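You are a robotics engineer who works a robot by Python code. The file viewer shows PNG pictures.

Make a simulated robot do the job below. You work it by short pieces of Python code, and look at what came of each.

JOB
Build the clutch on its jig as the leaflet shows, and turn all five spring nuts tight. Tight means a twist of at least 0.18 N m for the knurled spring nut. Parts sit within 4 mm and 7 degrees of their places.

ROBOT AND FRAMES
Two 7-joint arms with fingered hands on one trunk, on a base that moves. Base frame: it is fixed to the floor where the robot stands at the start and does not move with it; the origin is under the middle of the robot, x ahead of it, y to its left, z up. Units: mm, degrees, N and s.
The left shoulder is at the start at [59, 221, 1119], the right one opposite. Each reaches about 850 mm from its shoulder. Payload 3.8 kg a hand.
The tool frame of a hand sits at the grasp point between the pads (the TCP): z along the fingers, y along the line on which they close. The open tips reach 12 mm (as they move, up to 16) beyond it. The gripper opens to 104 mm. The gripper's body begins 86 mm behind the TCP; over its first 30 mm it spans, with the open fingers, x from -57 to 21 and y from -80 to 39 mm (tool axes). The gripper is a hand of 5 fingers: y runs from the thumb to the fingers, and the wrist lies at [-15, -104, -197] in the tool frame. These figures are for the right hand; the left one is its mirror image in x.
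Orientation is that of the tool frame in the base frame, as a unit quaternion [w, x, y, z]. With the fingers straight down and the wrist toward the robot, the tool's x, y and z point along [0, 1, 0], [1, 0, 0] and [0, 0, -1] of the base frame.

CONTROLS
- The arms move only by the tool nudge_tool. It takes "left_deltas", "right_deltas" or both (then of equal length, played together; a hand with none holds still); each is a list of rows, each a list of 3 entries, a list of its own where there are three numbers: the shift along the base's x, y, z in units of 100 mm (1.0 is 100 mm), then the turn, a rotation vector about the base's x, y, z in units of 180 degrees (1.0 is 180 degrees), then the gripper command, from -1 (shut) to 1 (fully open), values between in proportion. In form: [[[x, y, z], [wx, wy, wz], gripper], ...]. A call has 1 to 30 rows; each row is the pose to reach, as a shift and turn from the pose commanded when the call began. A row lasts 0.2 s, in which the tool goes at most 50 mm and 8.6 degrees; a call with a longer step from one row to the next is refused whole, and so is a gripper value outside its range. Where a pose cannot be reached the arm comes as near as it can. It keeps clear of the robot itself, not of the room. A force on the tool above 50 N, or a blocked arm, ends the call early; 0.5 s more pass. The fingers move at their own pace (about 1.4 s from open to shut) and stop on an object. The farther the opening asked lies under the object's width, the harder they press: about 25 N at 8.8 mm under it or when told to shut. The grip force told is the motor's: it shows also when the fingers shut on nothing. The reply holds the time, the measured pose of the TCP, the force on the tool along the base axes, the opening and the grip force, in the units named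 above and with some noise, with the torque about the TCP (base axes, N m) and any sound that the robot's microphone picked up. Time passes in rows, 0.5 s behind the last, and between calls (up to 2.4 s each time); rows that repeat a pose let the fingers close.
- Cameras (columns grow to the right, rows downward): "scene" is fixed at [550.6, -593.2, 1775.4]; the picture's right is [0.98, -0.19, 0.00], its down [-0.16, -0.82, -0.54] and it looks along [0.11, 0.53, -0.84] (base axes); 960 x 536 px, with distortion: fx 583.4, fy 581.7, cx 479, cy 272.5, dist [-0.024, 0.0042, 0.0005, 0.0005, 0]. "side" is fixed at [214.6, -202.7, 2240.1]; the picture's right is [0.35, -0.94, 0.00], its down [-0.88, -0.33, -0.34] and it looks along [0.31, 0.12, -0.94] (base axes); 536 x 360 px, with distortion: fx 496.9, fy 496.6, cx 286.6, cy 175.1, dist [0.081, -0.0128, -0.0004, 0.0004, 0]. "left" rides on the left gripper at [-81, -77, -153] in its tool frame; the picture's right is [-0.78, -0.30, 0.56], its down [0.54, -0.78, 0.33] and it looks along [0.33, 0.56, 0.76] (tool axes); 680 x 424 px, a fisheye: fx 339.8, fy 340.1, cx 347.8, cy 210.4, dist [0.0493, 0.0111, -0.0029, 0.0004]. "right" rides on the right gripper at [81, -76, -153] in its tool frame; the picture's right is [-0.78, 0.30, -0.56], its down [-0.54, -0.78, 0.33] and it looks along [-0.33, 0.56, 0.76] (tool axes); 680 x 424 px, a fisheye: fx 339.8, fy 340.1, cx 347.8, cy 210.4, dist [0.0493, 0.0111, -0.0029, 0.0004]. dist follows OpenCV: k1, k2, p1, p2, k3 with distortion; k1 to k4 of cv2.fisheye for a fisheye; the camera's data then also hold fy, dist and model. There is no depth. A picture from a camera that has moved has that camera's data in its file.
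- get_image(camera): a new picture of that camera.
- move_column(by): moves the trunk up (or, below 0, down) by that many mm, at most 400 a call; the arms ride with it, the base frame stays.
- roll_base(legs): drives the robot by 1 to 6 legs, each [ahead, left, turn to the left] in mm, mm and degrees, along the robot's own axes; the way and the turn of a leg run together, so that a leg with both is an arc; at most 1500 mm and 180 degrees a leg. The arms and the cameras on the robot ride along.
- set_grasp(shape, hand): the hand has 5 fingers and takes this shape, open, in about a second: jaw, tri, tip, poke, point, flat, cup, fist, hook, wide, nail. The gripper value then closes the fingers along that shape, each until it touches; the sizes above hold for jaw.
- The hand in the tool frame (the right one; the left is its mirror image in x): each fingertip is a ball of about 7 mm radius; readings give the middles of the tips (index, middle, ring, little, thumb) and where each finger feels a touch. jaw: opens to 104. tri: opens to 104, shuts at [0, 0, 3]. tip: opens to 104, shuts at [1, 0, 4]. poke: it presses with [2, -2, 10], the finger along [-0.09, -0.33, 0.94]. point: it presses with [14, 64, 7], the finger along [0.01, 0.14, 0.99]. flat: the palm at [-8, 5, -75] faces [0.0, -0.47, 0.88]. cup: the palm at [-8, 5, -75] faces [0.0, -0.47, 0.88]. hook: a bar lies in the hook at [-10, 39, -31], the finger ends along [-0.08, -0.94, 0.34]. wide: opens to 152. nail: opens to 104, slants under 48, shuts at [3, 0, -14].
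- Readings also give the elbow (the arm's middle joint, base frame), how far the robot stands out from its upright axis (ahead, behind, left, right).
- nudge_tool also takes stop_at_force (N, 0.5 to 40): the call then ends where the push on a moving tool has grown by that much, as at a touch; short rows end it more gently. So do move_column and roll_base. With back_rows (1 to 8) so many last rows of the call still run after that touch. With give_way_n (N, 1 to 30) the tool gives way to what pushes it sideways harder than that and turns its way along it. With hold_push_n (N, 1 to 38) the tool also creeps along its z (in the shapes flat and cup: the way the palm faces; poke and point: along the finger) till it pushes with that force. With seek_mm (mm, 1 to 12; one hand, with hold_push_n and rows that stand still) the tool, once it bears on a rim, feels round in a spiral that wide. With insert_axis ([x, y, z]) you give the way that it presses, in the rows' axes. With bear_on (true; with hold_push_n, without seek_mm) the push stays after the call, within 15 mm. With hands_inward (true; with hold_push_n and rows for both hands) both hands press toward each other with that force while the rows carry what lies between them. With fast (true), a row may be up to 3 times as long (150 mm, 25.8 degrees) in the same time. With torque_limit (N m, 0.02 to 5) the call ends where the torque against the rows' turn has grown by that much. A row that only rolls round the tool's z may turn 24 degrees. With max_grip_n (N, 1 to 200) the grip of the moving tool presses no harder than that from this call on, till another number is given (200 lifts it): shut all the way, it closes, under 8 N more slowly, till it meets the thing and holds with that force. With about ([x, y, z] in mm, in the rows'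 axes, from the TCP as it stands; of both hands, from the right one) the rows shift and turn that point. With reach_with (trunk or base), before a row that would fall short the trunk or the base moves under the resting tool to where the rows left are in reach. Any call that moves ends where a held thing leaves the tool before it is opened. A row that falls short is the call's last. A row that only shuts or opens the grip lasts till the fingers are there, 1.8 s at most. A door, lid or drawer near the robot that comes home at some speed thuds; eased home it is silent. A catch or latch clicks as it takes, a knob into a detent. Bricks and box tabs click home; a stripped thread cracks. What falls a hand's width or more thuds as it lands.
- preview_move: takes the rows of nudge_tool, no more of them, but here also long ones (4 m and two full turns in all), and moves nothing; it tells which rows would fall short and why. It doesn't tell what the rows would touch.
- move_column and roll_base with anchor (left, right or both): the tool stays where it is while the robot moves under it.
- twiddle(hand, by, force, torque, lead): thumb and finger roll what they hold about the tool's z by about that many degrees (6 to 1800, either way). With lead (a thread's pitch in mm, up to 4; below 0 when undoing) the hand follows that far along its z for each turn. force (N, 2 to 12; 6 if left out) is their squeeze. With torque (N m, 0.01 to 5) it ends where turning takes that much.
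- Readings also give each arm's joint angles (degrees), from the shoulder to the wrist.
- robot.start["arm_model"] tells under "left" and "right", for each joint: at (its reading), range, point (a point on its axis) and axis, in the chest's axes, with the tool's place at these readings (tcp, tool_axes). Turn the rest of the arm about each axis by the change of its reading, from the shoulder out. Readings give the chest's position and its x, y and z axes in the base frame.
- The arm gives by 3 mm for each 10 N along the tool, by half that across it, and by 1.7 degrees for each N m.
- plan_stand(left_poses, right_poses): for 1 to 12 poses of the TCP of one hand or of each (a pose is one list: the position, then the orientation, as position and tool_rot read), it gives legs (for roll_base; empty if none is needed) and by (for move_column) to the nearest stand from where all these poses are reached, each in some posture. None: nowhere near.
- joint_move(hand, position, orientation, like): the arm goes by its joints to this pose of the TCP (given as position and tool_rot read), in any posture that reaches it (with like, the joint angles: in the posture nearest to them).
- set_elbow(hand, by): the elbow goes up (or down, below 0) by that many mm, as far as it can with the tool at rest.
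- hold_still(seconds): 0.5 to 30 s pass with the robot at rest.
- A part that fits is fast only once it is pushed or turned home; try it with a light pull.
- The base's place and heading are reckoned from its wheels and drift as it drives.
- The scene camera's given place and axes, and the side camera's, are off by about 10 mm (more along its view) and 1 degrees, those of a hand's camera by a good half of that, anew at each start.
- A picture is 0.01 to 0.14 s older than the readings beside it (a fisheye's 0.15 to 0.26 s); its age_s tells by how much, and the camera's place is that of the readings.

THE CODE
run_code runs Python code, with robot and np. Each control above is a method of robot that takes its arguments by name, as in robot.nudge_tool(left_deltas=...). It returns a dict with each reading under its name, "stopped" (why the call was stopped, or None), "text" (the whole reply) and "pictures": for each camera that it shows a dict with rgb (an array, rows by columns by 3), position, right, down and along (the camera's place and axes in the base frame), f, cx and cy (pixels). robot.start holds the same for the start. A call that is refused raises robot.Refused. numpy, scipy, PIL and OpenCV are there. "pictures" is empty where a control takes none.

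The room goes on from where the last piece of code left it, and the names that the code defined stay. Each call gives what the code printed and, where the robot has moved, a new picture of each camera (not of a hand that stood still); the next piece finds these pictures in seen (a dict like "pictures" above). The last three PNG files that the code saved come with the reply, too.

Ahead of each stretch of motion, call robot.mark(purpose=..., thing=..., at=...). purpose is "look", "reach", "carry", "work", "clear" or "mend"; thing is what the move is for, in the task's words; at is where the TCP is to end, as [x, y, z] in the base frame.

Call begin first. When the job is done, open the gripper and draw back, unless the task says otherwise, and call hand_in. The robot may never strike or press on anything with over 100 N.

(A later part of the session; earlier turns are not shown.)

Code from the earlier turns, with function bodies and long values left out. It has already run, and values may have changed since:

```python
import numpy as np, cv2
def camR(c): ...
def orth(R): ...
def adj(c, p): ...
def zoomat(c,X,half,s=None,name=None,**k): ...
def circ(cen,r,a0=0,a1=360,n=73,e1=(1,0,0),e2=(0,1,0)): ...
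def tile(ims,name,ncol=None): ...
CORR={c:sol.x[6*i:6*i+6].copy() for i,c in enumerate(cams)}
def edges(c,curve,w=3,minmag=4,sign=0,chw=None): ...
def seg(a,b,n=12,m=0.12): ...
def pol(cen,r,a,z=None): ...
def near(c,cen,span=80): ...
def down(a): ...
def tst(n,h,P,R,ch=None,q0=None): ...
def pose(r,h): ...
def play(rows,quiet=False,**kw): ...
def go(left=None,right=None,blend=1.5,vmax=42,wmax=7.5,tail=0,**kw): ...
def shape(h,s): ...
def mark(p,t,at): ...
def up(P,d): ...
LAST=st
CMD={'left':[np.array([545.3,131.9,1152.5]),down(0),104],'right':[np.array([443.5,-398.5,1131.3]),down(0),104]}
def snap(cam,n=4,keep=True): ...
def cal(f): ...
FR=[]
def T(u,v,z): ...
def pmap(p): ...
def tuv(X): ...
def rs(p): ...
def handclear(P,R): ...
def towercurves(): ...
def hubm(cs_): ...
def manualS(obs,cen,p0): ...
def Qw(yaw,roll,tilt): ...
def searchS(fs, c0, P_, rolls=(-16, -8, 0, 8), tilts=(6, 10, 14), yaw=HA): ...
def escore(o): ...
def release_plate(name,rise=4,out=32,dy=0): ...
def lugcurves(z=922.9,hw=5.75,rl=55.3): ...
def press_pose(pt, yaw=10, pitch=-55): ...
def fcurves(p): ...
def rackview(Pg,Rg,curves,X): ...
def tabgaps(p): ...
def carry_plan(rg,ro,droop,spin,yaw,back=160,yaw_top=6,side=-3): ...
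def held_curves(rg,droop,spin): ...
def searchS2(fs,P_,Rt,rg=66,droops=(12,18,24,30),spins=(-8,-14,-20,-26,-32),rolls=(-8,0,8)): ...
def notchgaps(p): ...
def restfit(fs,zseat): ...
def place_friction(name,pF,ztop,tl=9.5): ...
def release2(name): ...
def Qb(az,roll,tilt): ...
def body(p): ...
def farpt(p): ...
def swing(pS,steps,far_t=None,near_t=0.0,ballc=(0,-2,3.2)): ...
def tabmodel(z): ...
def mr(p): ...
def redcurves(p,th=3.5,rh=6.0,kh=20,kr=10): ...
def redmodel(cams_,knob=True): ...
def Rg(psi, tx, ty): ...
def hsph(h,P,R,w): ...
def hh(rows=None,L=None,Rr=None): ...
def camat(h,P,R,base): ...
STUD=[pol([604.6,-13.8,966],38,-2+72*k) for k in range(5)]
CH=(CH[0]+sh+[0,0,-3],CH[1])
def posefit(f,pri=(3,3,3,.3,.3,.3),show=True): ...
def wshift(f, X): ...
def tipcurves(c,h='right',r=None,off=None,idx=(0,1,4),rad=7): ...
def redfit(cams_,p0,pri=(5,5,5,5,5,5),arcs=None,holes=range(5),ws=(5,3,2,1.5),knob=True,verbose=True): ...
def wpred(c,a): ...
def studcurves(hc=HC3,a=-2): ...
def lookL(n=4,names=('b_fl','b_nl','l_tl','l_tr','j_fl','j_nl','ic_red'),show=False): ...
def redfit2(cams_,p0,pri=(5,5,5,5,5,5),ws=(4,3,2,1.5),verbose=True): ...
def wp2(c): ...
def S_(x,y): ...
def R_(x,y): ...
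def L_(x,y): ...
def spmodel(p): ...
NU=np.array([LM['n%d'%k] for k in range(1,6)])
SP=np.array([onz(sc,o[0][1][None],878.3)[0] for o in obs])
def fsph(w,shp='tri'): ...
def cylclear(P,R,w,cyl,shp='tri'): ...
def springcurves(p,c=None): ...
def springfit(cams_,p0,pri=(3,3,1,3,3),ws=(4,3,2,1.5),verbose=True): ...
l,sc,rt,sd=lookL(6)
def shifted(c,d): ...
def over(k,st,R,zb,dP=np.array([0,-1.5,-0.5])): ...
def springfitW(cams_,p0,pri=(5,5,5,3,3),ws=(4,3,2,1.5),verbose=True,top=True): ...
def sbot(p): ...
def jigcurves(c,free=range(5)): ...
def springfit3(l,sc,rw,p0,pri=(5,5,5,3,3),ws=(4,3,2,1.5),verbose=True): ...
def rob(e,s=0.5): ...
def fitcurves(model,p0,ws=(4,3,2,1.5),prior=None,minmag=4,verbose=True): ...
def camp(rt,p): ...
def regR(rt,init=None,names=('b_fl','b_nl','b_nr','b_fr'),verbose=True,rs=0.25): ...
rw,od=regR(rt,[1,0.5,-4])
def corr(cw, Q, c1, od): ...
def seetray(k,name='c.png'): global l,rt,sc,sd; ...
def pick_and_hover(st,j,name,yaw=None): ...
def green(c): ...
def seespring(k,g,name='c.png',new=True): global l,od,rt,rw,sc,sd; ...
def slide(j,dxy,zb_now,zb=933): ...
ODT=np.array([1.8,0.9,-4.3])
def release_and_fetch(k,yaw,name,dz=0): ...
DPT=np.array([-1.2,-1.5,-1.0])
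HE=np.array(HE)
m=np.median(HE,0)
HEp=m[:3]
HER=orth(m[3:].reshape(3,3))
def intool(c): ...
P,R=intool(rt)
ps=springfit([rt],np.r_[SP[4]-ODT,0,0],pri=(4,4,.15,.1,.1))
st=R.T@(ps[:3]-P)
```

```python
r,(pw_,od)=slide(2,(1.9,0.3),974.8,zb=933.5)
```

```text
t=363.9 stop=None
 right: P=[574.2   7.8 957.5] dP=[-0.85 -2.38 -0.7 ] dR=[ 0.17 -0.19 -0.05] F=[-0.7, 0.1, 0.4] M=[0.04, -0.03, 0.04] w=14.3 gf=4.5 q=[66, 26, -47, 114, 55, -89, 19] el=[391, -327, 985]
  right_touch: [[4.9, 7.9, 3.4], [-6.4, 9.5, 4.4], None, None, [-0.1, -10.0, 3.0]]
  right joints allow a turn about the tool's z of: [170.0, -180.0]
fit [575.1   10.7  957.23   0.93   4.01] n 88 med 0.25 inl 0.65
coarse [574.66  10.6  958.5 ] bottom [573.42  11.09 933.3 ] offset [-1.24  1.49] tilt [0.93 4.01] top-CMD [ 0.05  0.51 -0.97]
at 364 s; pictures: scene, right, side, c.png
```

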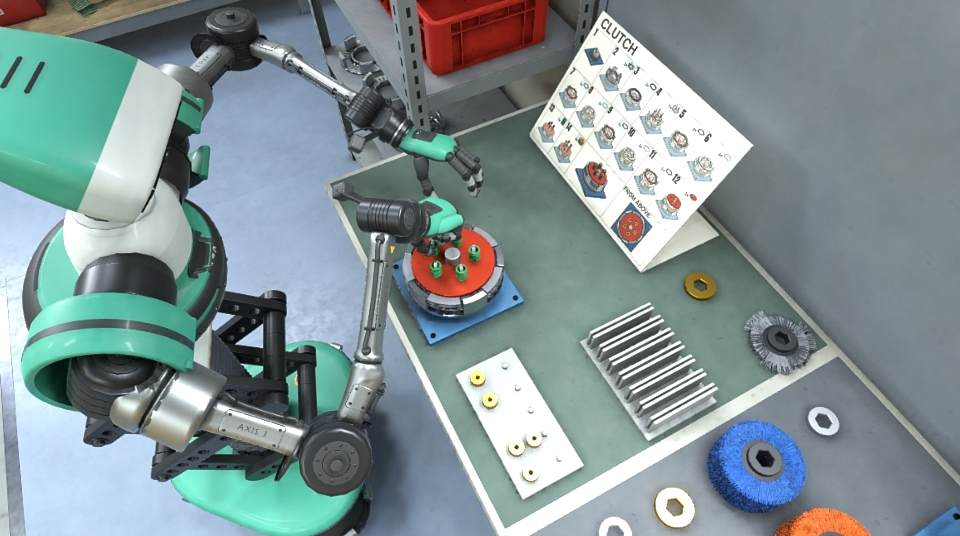

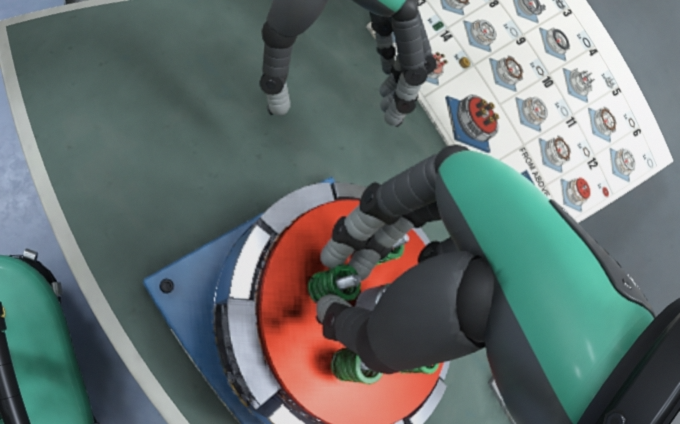

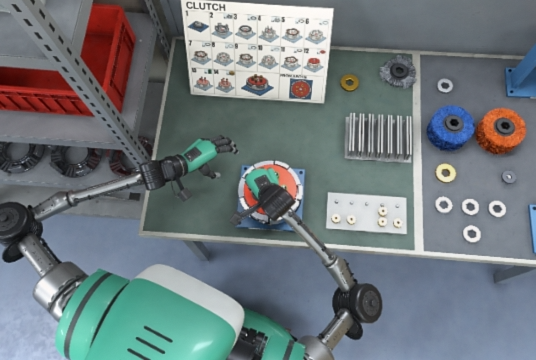

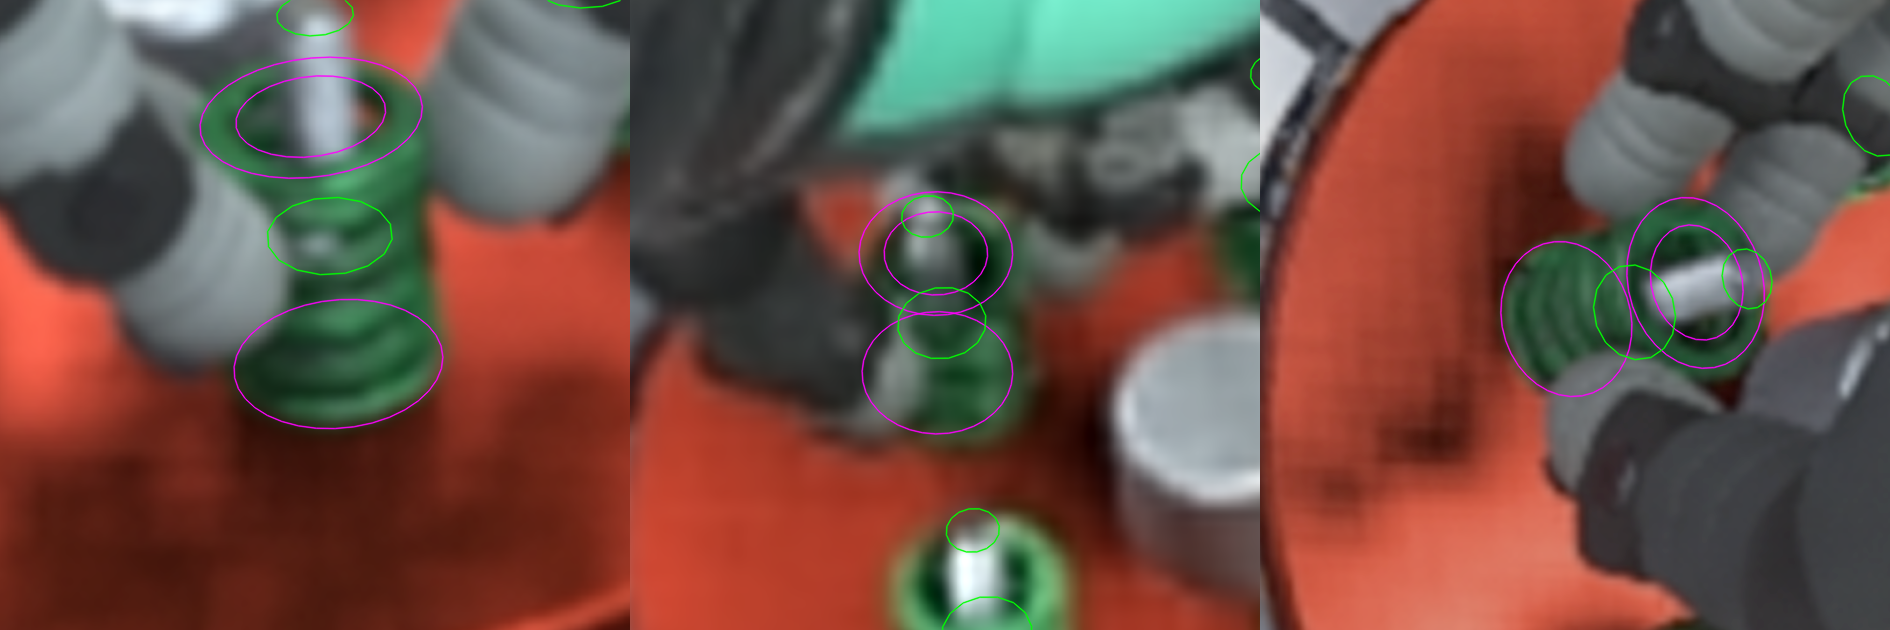

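```python
q0=LAST['right_joint angles']
for k,y in ((2,52),(3,-44),(3,124),(1,-30),(1,-8),(0,76),(0,88),(4,14)):
    tst(f'stud{k} yaw{y}','right',up(STUD[k],8),down(y),CH,q0); print('   clear of left',hh(Rr=[up(STUD[k],-6),down(y),30]),hh(Rr=[up(STUD[k],30),down(y),30]))
for k,y in ((0,45),(1,0),(4,0),(3,85),(2,70)):
    tst(f'nut{k+1} yaw{y}','right',NU[k],down(y),CH,q0)
for order in ([0,1,4,3,2],):
  for i,k in enumerate(order):
    cyl=[(NU[j],12.5) for j in order[i+1:]]+[(np.r_[T(0,v,0)[:2],864],4.5) for v in (-192,-236,-280,-324,-368)]
    print(k,{y:round(cylclear(up(NU[k],1),down(y),34,cyl,'tip')) for y in range(-40,130,10)})
```

```text
stud2 yaw52            r [ 90.  37. -70. 111.  75. -71.  21.] 0.0 0.0 elbow [ 399. -374. 1084.] wrist [ 522.  -82. 1171.]
   clear of left [67] [66]
stud3 yaw-44           r [ 135.   15. -115.  106.   90.  -91.  127.] 0.0 0.0 elbow [ 394. -273. 1272.] wrist [ 488.   27. 1171.]
   clear of left [79] [96]
stud3 yaw124           r [ 98.  31. -79.  82. 122. -88. -70.] 0.0 0.0 elbow [ 417. -345. 1114.] wrist [ 644. -113. 1171.]
   clear of left [102] [106]
stud1 yaw-30           r [ 127.   10. -110.   94.   81.  -87.  111.] 0.0 0.0 elbow [ 415. -243. 1241.] wrist [ 520.   61. 1171.]
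   clear of left [48] [77]
stud1 yaw-8            r [ 119.   20. -101.  102.   70.  -82.   92.] 0.0 0.0 elbow [ 421. -293. 1204.] wrist [ 512.   22. 1171.]
   clear of left [44] [67]
stud0 yaw76            r [ 89.  31. -65.  86.  94. -74. -24.] 0.0 0.0 elbow [ 413. -347. 1077.] wrist [ 632. -120. 1171.]
   clear of left [55] [61]
stud0 yaw88            r [ 91.  28. -68.  79. 102. -77. -39.] 0.0 0.0 elbow [ 420. -335. 1086.] wrist [ 654. -120. 1171.]
   clear of left [58] [63]
stud4 yaw14            r [104.  41. -85. 113.  64. -76.  60.] 0.0 0.0 elbow [ 389. -391. 1135.] wrist [ 517.  -90. 1171.]
   clear of left [110] [124]
nut1 yaw45             r [ 47.  59. -35. 110.  75. -67. -10.] 0.0 0.0 elbow [ 269. -462.  999.] wrist [ 546. -297. 1064.]
nut2 yaw0              r [ 51.  64. -44. 117.  47. -72.  46.] 0.0 0.0 elbow [ 263. -474. 1020.] wrist [ 518. -270. 1064.]
nut5 yaw0              r [ 40.  66. -25. 100.  57. -66.  22.] 0.0 0.0 elbow [ 240. -481. 1015.] wrist [ 555. -397. 1064.]
nut4 yaw85             r [ 79.  57. -66.  66. 114. -84. -80.] 0.0 0.0 elbow [ 323. -452. 1063.] wrist [ 653. -445. 1064.]
nut3 yaw70             r [ 72.  54. -53.  67. 103. -79. -65.] 0.0 0.0 elbow [ 327. -443. 1042.] wrist [ 656. -435. 1064.]
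0 {-40: 6, -30: 12, -20: 17, -10: 15, 0: 12, 10: 10, 20: 10, 30: 12, 40: 16, 50: 16, 60: 12, 70: 8, 80: 4, 90: 1, 100: -1, 110: -1, 120: 0}
1 {-40: 24, -30: 22, -20: 20, -10: 16, 0: 12, 10: 10, 20: 10, 30: 12, 40: 16, 50: 21, 60: 22, 70: 24, 80: 28, 90: 33, 100: 37, 110: 37, 120: 36}
4 {-40: 7, -30: 11, -20: 15, -10: 16, 0: 12, 10: 10, 20: 10, 30: 12, 40: 10, 50: 6, 60: 4, 70: 3, 80: 1, 90: -2, 100: -4, 110: -4, 120: -2}
3 {-40: 6, -30: 1, -20: -3, -10: -7, 0: -10, 10: -10, 20: -10, 30: -9, 40: -5, 50: -1, 60: 4, 70: 8, 80: 12, 90: 15, 100: 19, 110: 18, 120: 14}
2 {-40: 7, -30: 6, -20: 3, -10: -1, 0: -4, 10: -7, 20: -8, 30: -6, 40: -2, 50: 1, 60: 5, 70: 8, 80: 8, 90: 9, 100: 12, 110: 14, 120: 11}
at 364 s; pictures: none, as the robot has not moved
```

```python
P0,R0,g0=CMD['right']
r=release_and_fetch(None,0,'')
Rn=down(46); Pn=up(NU[0],1)-ODT-DPT
mark('reach','first spring nut',Pn)
r=go(right=[([585,-90,992],None,50),(up(Pn,70)+[0,8,0],Rn,80),(up(Pn,45),Rn,90)],quiet=True)
r=shape('right','tip')
r=go(right=[(up(Pn,16),Rn,38)],tail=3)
print(r['right_fingertips'])
l,sc,rt,sd=lookL()
ims=[zoomat(l,[605,-14,945],90,s=620/180),zoomat(l,up(NU[0],10),40,s=620/80,curves=tipcurves(l,off=ODT,idx=(0,4))),zoomat(rt,NU[0]-ODT,80,s=620/160,curves=tipcurves(rt,off=np.zeros(3),idx=(0,4))+[(circ(NU[0]-ODT,12.3),0),(circ(NU[0]-ODT,3),0),(circ(up(NU[0],-12)-ODT,12.3),0)],gamma=0.8)]
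tile(ims,'c.png')
```

```text
t=371.5 stop=None
 right: P=[ 607.9 -212.7  888.5] dP=[-1.24 -0.47 -0.4 ] dR=[ 0.17 -0.19 -0.05] F=[0.6, -0.3, 1.0] M=[0.0, -0.01, 0.02] w=36.6 gf=0.1 q=[43, 54, -25, 110, 73, -75, -12] el=[274, -450, 977]
  left_mean force: [-0.04, 0.21, 0.19]
  right_mean force: [-0.12, 0.0, 0.07]
  right joints allow a turn about the tool's z of: [170.0, -160.0]
[[-0.1, 25.6, 3.6], [-9.3, -3.6, -46.9], [-25.5, -6.9, -54.9], [-35.9, -7.6, -62.0], [0.5, -27.3, 3.0]]
at 371 s; pictures: scene, right, side, c.png
```

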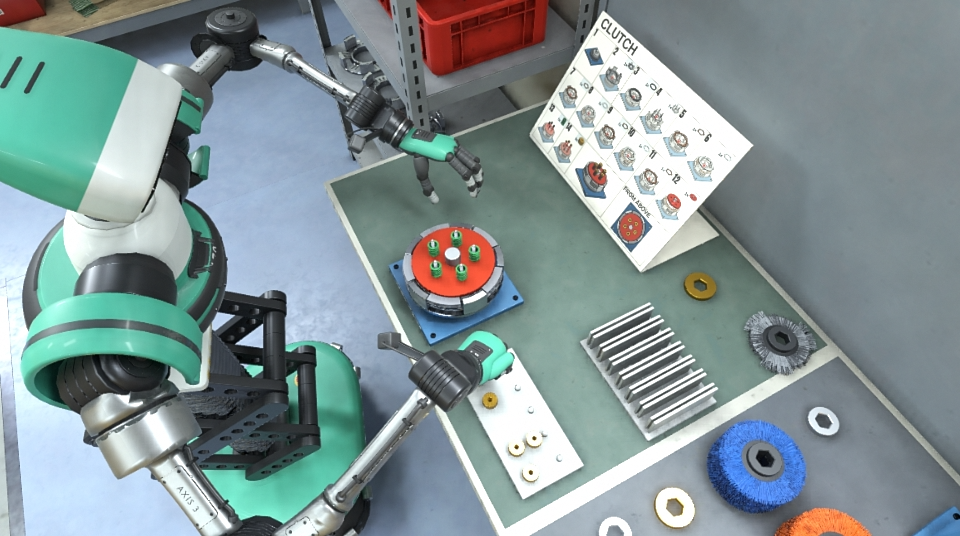

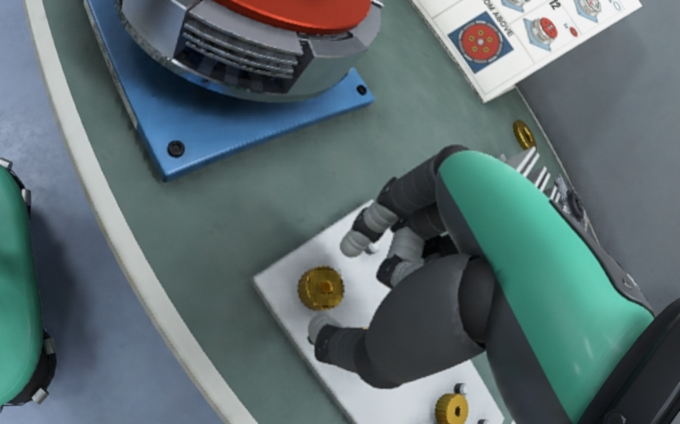

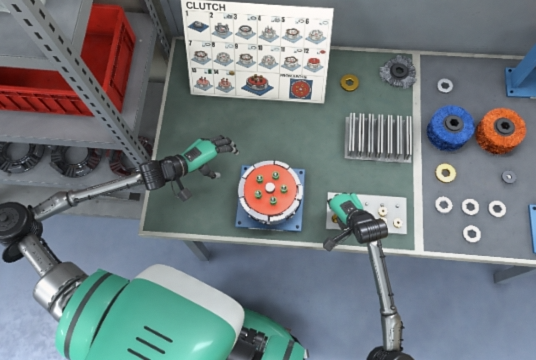

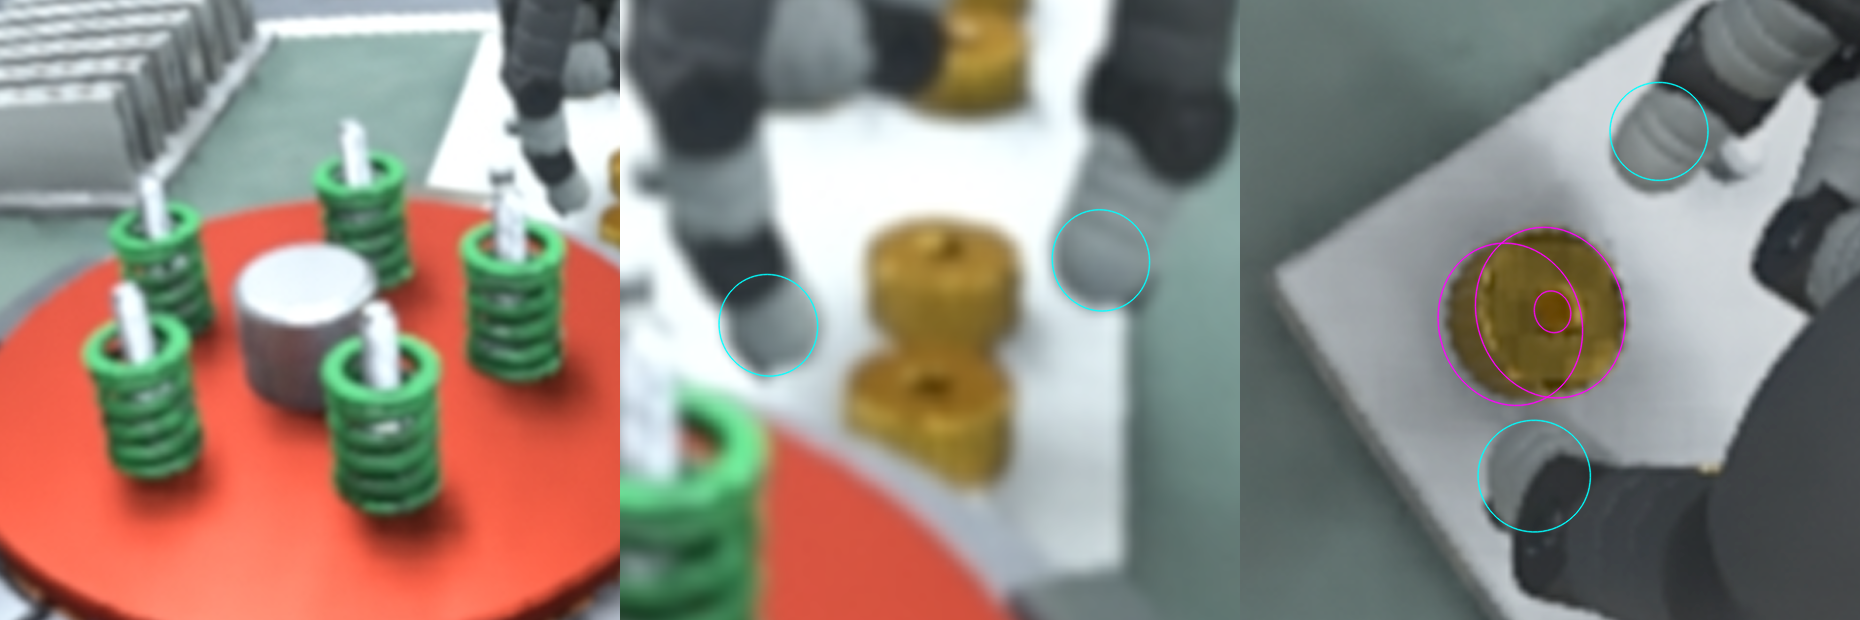

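```python
RN,HN=12.3,11.5
def nutW(p): return pmap([p[0],p[1],p[2],0,p[3],p[4]])
def nutcurves(p):
    W=nutW(p); return [(W(circ([0,0,0],RN,n=49)),0),(W(circ([0,0,0],3,n=17)),0),(W(circ([0,0,-HN],RN,n=49)),0)]
YW=[0.6,0.4,-1]
def nutmodel(cams_,p0,free=False):
    def m(p):
        W=nutW(p); o=[]; rn,hn=(p[5],p[6]) if free else (RN,HN)
        for c in cams_:
            a0,a1=near(c,p0[:3],90); g={'chw':YW,'minmag':7,'sign':-1}
            o.append((c,W(circ([0,0,-0.4],rn,a0+180,a1+180,22)),g))
            o.append((c,W(circ([0,0,-hn+0.4],rn,a0,a1,22)),g))
            o.append((c,W(seg(pol([0,0,0],rn,a0),pol([0,0,-hn],rn,a0),5)),g)); o.append((c,W(seg(pol([0,0,-hn],rn,a1),pol([0,0,0],rn,a1),5)),g))
        return o
    return m
def nutfit(cams_,p0,pri=(3,3,1,3,3),ws=(4,3,2,1.5),free=False,verbose=True): return fitcurves(nutmodel(cams_,p0,free),p0,ws=ws,prior=pri,verbose=verbose)
e=edges(rt,nutmodel([rt],NU[0]-ODT)(np.r_[NU[0]-ODT,0,0])[0][1],3,chw=YW,sign=-1,minmag=7); print(e[2].mean())
pn=nutfit([rt],np.r_[NU[0]-ODT,0,0,12.3,11.5],pri=(4,4,.1,.1,.1,2,2),free=True)
P,R=intool(rt); print(R.T@(pn[:3]-P))
for k in (1,3,4): nutfit([l,sc],np.r_[NU[k],0,0,12.3,11.5],pri=(2,2,2,.1,.1,2,2),free=True,ws=(2,1.5))
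zoomat(rt,pn[:3],40,name='c.png',curves=nutcurves(pn),gamma=0.8);
```

```text
0.0
code172:12: RuntimeWarning: Mean of empty slice.
  e=s.fun[:-len(p)]; print('fit',p,'n',len(e),'med',round(float(np.median(np.abs(e))),2),'inl',round(float((np.abs(e)<0.45).mean()),2))
fit [ 607.94 -213.73  870.9     0.      0.     12.3    11.5 ] n 0 med nan inl nan
[ 0.23 -0.58 16.89]
fit [ 622.04 -254.97  866.66    0.      0.     12.3    11.5 ] n 0 med nan inl nan
fit [ 647.85 -337.87  867.1     0.      0.     10.07   10.68] n 31 med 0.12 inl 0.94
fit [ 660.39 -380.33  867.05    0.     -0.     10.63   11.01] n 17 med 0.09 inl 1.0
at 371 s; pictures: c.png
```

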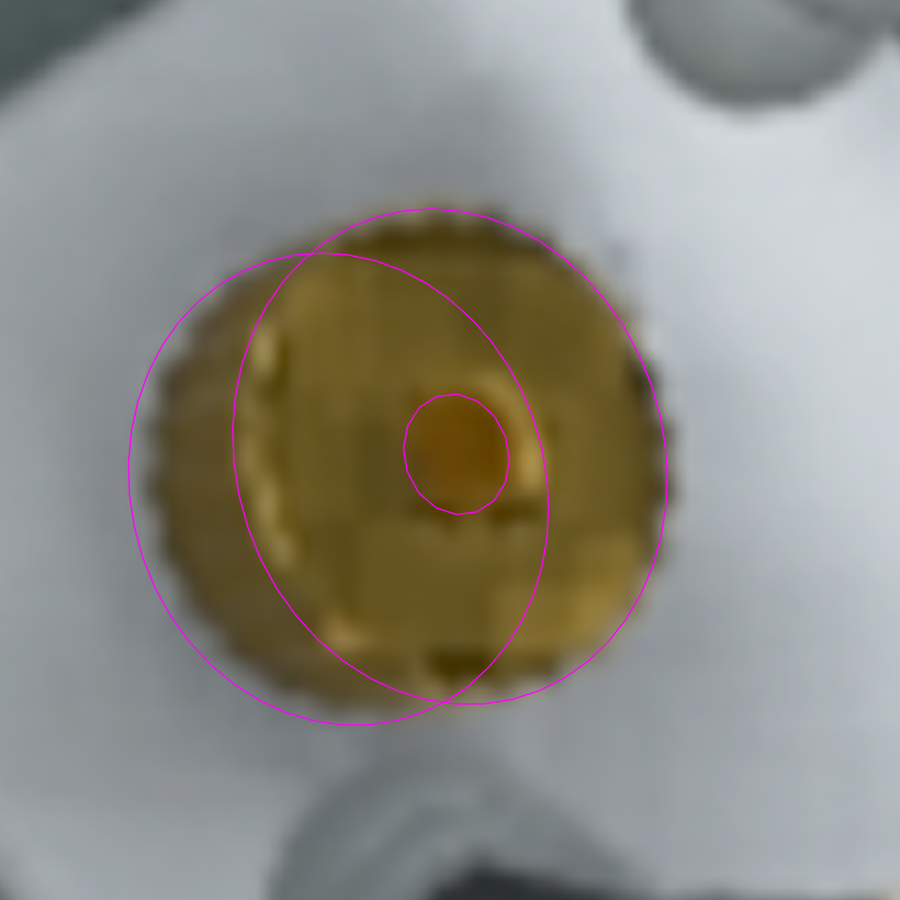

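```python
def nutmodel(cams_,p0,free=False):
    def m(p):
        W=nutW(p); o=[]; rn,hn=(p[5],p[6]) if free else (RN,HN)
        for c in cams_:
            a0,a1=near(c,p0[:3],90); g={'chw':YW,'minmag':5,'sign':1}
            o.append((c,W(circ([0,0,-0.4],rn,a0+180,a1+180,22)),g))
            o.append((c,W(circ([0,0,-hn+0.4],rn,a0,a1,22)),g))
            o.append((c,W(seg(pol([0,0,0],rn,a0),pol([0,0,-hn],rn,a0),5)),g)); o.append((c,W(seg(pol([0,0,-hn],rn,a1),pol([0,0,0],rn,a1),5)),g))
        return o
    return m
pn=nutfit([rt],np.r_[NU[0]-ODT,0,0,12.3,11.5],pri=(4,4,.1,.1,.1,2,2),free=True)
for k in (1,2,3,4): nutfit([l,sc],np.r_[NU[k],0,0,12.3,11.5],pri=(2,2,2,.1,.1,2,2),free=True,ws=(2,1.5))
P,R=intool(rt); st=R.T@(pn[:3]-P); print(st)
assert np.abs(st[:2]).max()<3
P1=CMD['right'][0]+Rn@(st-np.array([0.3,-0.5,0]))
r=go(right=[(up(P1,6),None,35,5),(up(P1,-2),None,33,3)],blend=1,stop_at_force=1.5)
l,sc,rt,sd=lookL(); pn=nutfit([rt],np.r_[NU[0]-ODT,0,0],pri=(4,4,.1,.1,.1)); P,R=intool(rt); print(R.T@(pn[:3]-P),r['right_fingertips'])
tile([zoomat(l,up(NU[0],0),35,s=10,curves=tipcurves(l,off=ODT,idx=(0,4))+nutcurves(np.r_[NU[0],0,0])),zoomat(rt,pn[:3],70,s=5,curves=nutcurves(pn),gamma=0.8)],'c.png')
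```

```text
fit [ 608.39 -213.59  870.9    -0.     -0.     12.12   10.2 ] n 54 med 0.16 inl 0.96
fit [ 622.26 -254.14  866.     -0.     -0.     11.45    9.98] n 100 med 0.09 inl 1.0
fit [ 678.13 -330.24  867.14    0.     -0.     14.2    10.96] n 37 med 0.13 inl 1.0
fit [ 647.88 -338.74  866.26    0.      0.     13.58    9.57] n 75 med 0.26 inl 0.77
fit [ 660.25 -380.06  864.41    0.      0.     13.99   10.81] n 52 med 0.12 inl 0.75
[ 0.   -0.17 16.89]
t=373.3 stop=None
 right: P=[ 609.  -212.4  871.2] dP=[-0.59 -0.2   1.2 ] dR=[ 0.17 -0.19 -0.05] F=[-1.2, -0.4, 1.1] M=[-0.02, 0.02, 0.0] w=34.3 gf=0.0 q=[41, 54, -26, 110, 72, -73, -13] el=[269, -447, 972]
  right_touch: [None, None, None, None, [4.1, -28.3, 12.3]]
  right joints allow a turn about the tool's z of: [90.0, -160.0]
fit [ 607.37 -213.1   870.88   -0.      0.  ] n 54 med 0.28 inl 0.7
[ 0.05 -0.19 -1.16] [[0.1, 24.0, 4.0], [-9.3, -3.6, -46.9], [-25.5, -6.9, -54.9], [-37.6, -7.2, -61.2], [0.9, -25.1, 2.7]]
at 373 s; pictures: scene, right, side, c.png
```

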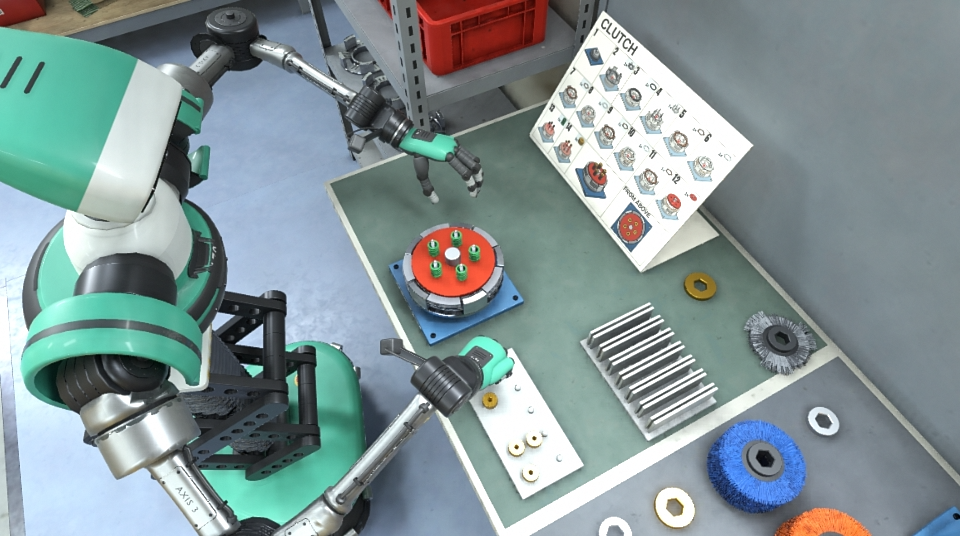

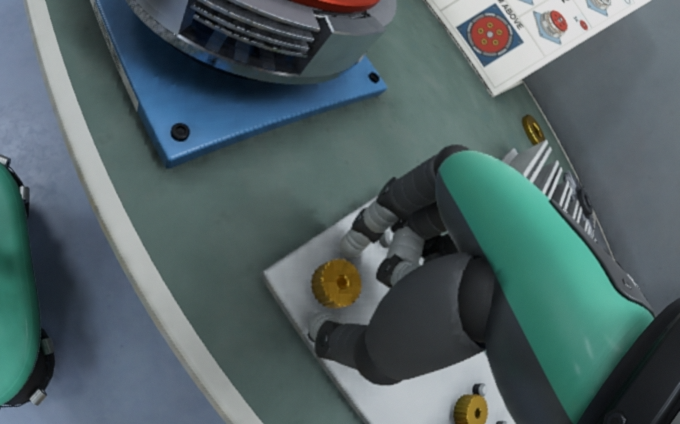

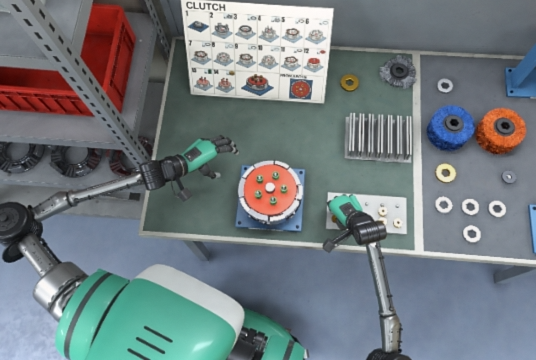

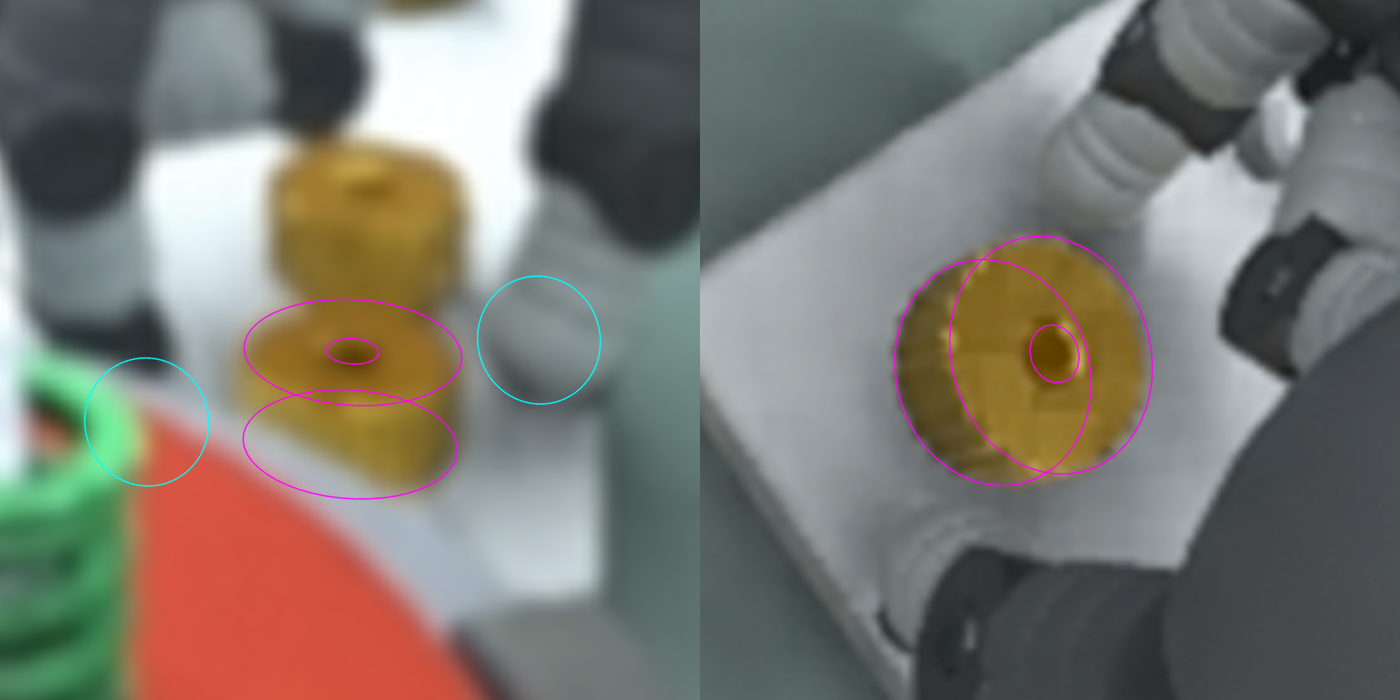

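```python
RN,HN=12.2,11.0
P1=up(CMD['right'][0],0.3)
r=play({'right':[(P1,Rn,27),(P1,Rn,12),(P1,Rn,12)]},max_grip_n=8)
print(r['right_fingertips'])
def nut_inhand(g=(0.3,-0.3,0.5),name=None):
    global rt
    rt=cal(snap('right',4,False)); P,R=intool(rt)
    pn=nutfit([rt],np.r_[P+R@np.array(g),0,0],pri=(3,3,.3,6,6)); st=R.T@(pn[:3]-P); print('nut top in tool',st,'tilt',pn[3:])
    if name: zoomat(rt,pn[:3],60,name=name,curves=nutcurves(pn),gamma=0.8)
    return st,pn
if 18<r['right_width']<27:
    mark('carry','first spring nut',up(STUD[2],13))
    r=go(right=[(up(P1,16),None,None,8)],blend=1,tail=1)
    print(r['right_fingertips'])
    st,pn=nut_inhand(name='c.png')
```

```text
t=374.6 stop=None
 right: P=[ 609.3 -212.4  871.7] dP=[-0.29 -0.2   1.4 ] dR=[ 0.17 -0.19 -0.05] F=[0.5, -0.1, -0.8] M=[-0.01, 0.0, 0.01] w=28.2 gf=8.2 q=[41, 54, -26, 110, 72, -73, -13] el=[269, -448, 972]
  left_mean force: [0.13, -0.18, -0.39]
  right_mean force: [0.38, 0.07, 0.01]
  right_touch: [[0.3, 12.6, 2.4], None, None, None, [-0.4, -11.8, 2.5]]
  right joints allow a turn about the tool's z of: [90.0, -160.0]
[[1.1, 18.1, 3.2], [-7.9, -4.0, -55.8], [-24.9, -7.2, -63.8], [-36.0, -7.6, -68.3], [-0.2, -18.3, 1.9]]
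at 375 s; pictures: scene, right, side
```

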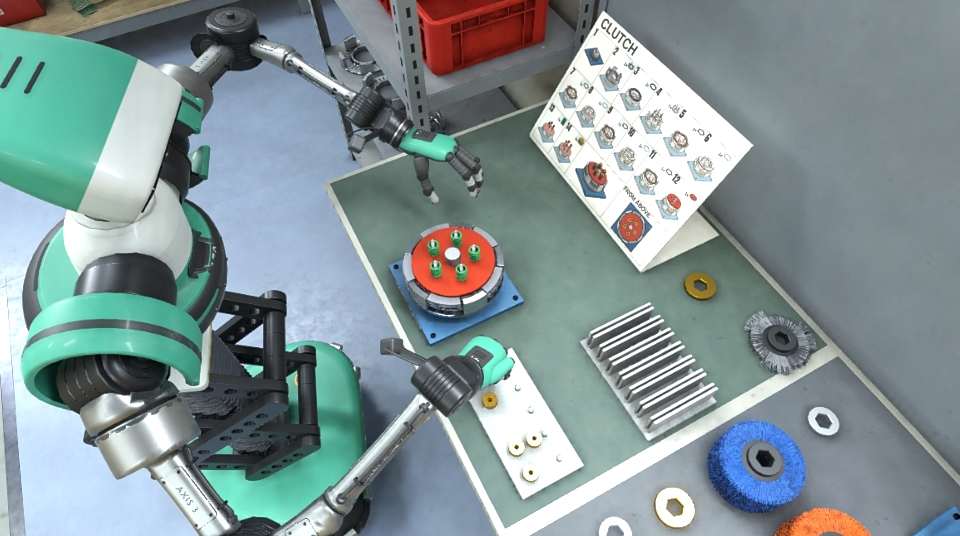

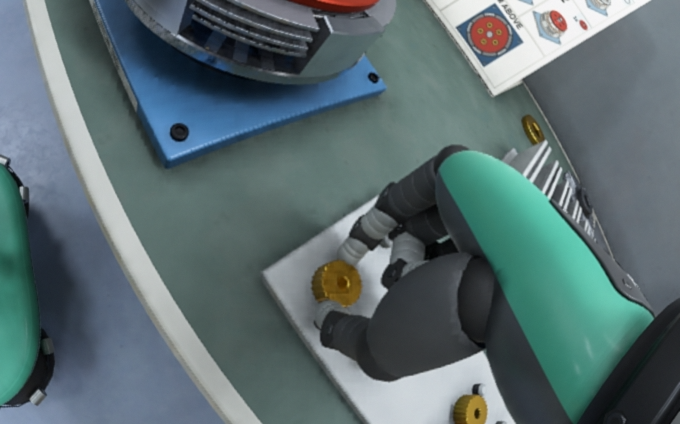

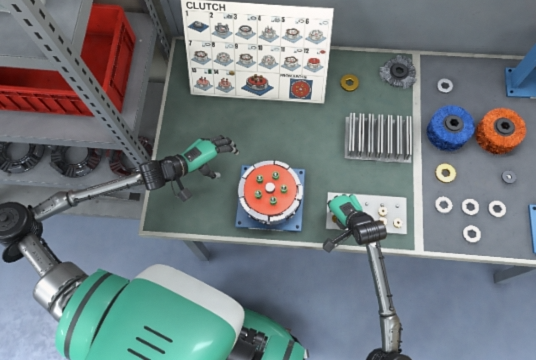

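```python
mark('carry','first spring nut',up(STUD[2],13))
r=go(right=[(up(P1,16),None,None,8)],blend=1,tail=1)
print(r['right_fingertips'])
st,pn=nut_inhand()
l,sc,_,sd=lookL()
tile([zoomat(l,pn[:3]+ODT,35,s=10,curves=nutcurves(pn+np.r_[ODT,0,0])),zoomat(rt,pn[:3],60,s=700/120,curves=nutcurves(pn),gamma=0.8)],'c.png')
```

```text
t=375.6 stop=None
 right: P=[ 608.  -214.   886.3] dP=[-1.59 -1.8  -0.  ] dR=[ 0.17 -0.19 -0.05] F=[0.2, 0.2, -0.3] M=[0.0, -0.01, -0.02] w=28.2 gf=8.1 q=[43, 54, -25, 110, 73, -75, -12] el=[270, -449, 977]
  right_touch: [[-0.5, 12.8, 2.4], None, None, None, [-0.7, -13.2, 2.4]]
  right joints allow a turn about the tool's z of: [170.0, -160.0]
[[0.1, 18.2, 2.9], [-8.3, -1.8, -59.4], [-24.7, -4.0, -66.4], [-36.4, -4.9, -70.8], [-0.2, -18.3, 1.9]]
fit [ 609.02 -214.68  885.43   -0.8     1.59] n 45 med 0.18 inl 0.96
nut top in tool [-0.53 -0.09  0.55] tilt [-0.8   1.59]
at 376 s; pictures: scene, right, side, c.png
```

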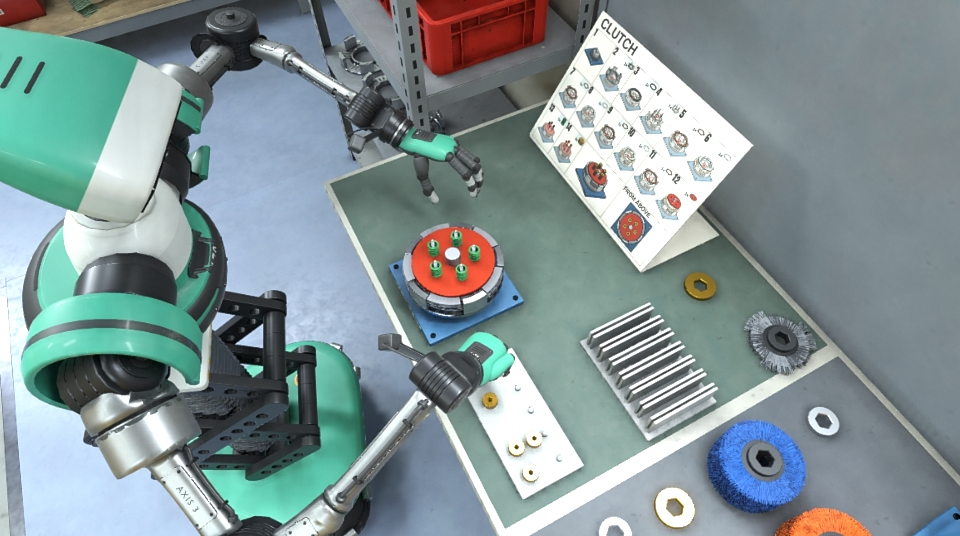

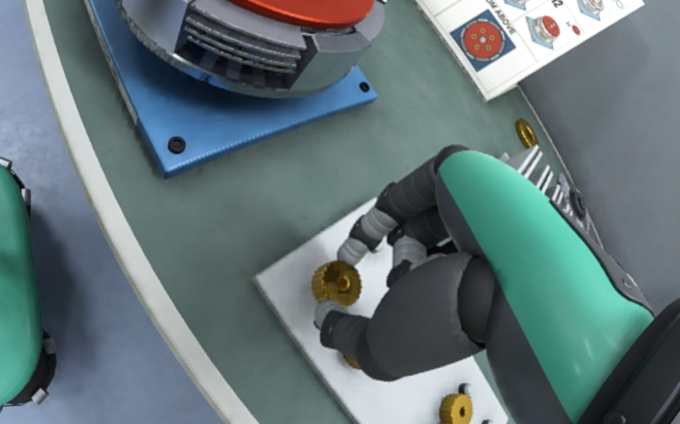

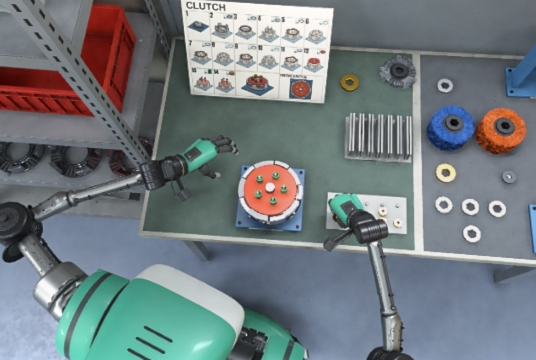

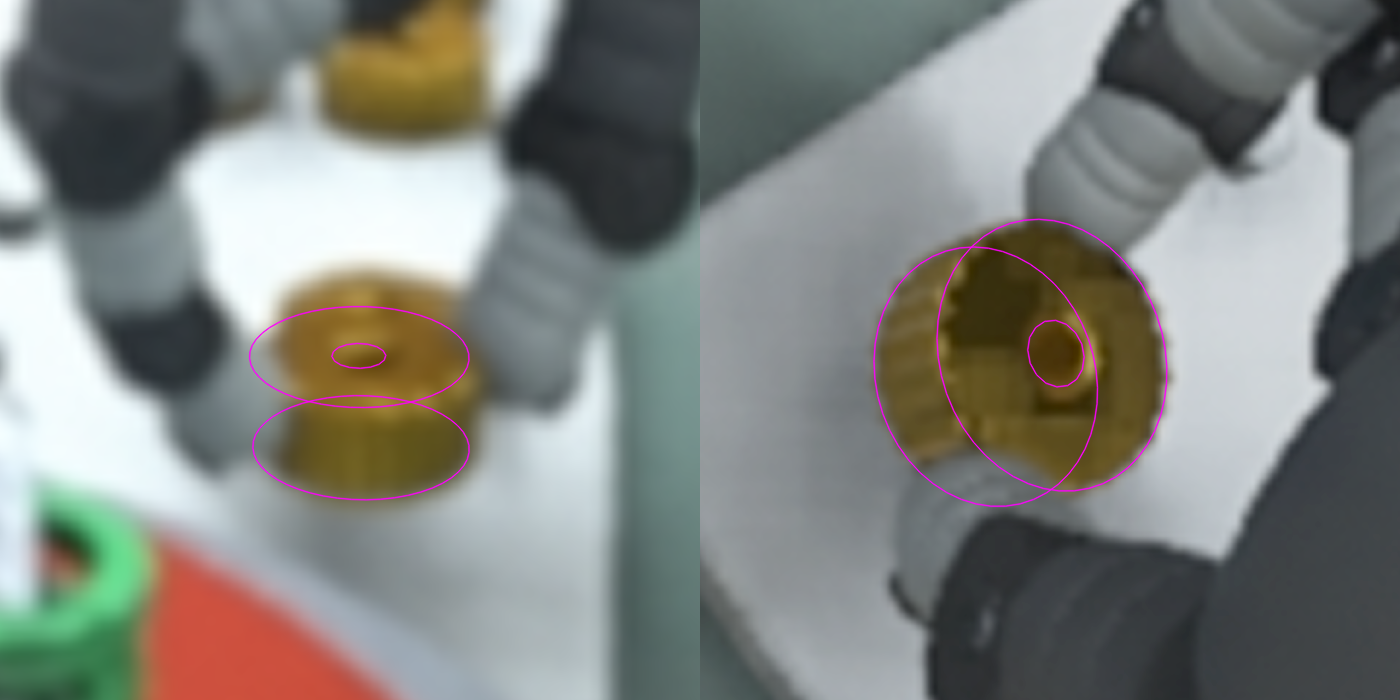

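```python
def nut_hover(j,yaw,st,zb=972):
    P1=CMD['right'][0]; R2=down(yaw)
    Pv=np.r_[STUD[j][:2],zb+HN]-R2@st-np.array([0,0.3,-3.0])
    wp=[(P1+[0,12,45],None,None),([0.8*Pv[0]+0.2*P1[0],-105,998],R2,None),(up(Pv,10),None,None),(Pv,None,None,8)]
    return go(right=wp,vmax=38,tail=2)
def seenut(k,g,name='c.png',new=True,pri=(3,3,3,3,3),usesc=True,ws=(5,4,3,2,1.5)):
    global l,sc,rt,sd,rw,od
    if new: l,sc,rt,sd=lookL(); rw,od=regR(rt,[0,1,-1],verbose=False)
    pw_=nutfit([l,rw]+([sc] if usesc else []),g,pri=pri,ws=ws); b=nutW(pw_)(np.array([[0,0,-HN]]))[0]; P,R=intool(rw)
    print('top',pw_[:3],'bottom',b,'offset',(b-STUD[k])[:2],'tilt',pw_[3:],'top-CMD',pw_[:3]-CMD['right'][0],'in tool',R.T@(pw_[:3]-P))
    cv=nutcurves(pw_)+[(circ(STUD[k],3,n=17),4),(seg(STUD[k],up(STUD[k],-15),m=0),4)]
    ims=[zoomat(l,pw_[:3]-[0,0,10],45,s=7,curves=cv),zoomat(sc,pw_[:3]-[0,0,10],21,s=15,curves=cv),zoomat(rw,pw_[:3]-[0,0,15],63,s=5,curves=cv,gamma=0.8)]
    tile(ims,name); return pw_,b
r=nut_hover(2,52,st)
pw_,b=seenut(2,np.r_[STUD[2][:2],983,0,0])
```

```text
t=378.3 stop=None
 right: P=[571.    8.6 988.7] dP=[-3.29 -1.09  2.15] dR=[0.29 0.14 0.08] F=[-1.2, -0.2, -0.4] M=[-0.02, -0.01, -0.01] w=27.6 gf=8.0 q=[70, 25, -44, 112, 61, -91, 14] el=[400, -327, 996]
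  left_mean force: [0.21, -0.14, -0.01]
  right_mean force: [0.51, -0.06, -0.26]
  right_touch: [[0.3, 13.2, 2.7], None, None, None, [-0.1, -13.2, 1.9]]
  right joints allow a turn about the tool's z of: [180.0, -170.0]
fit [572.69   8.   982.31  -0.68  -0.88] n 96 med 0.26 inl 0.75
top [572.69   8.   982.31] bottom [572.86   7.87 971.31] offset [-1.8  -1.73] tilt [-0.68 -0.88] top-CMD [-1.61 -1.69 -4.24] in tool [-2.49  0.07  2.36]
at 378 s; pictures: scene, right, side, c.png
```

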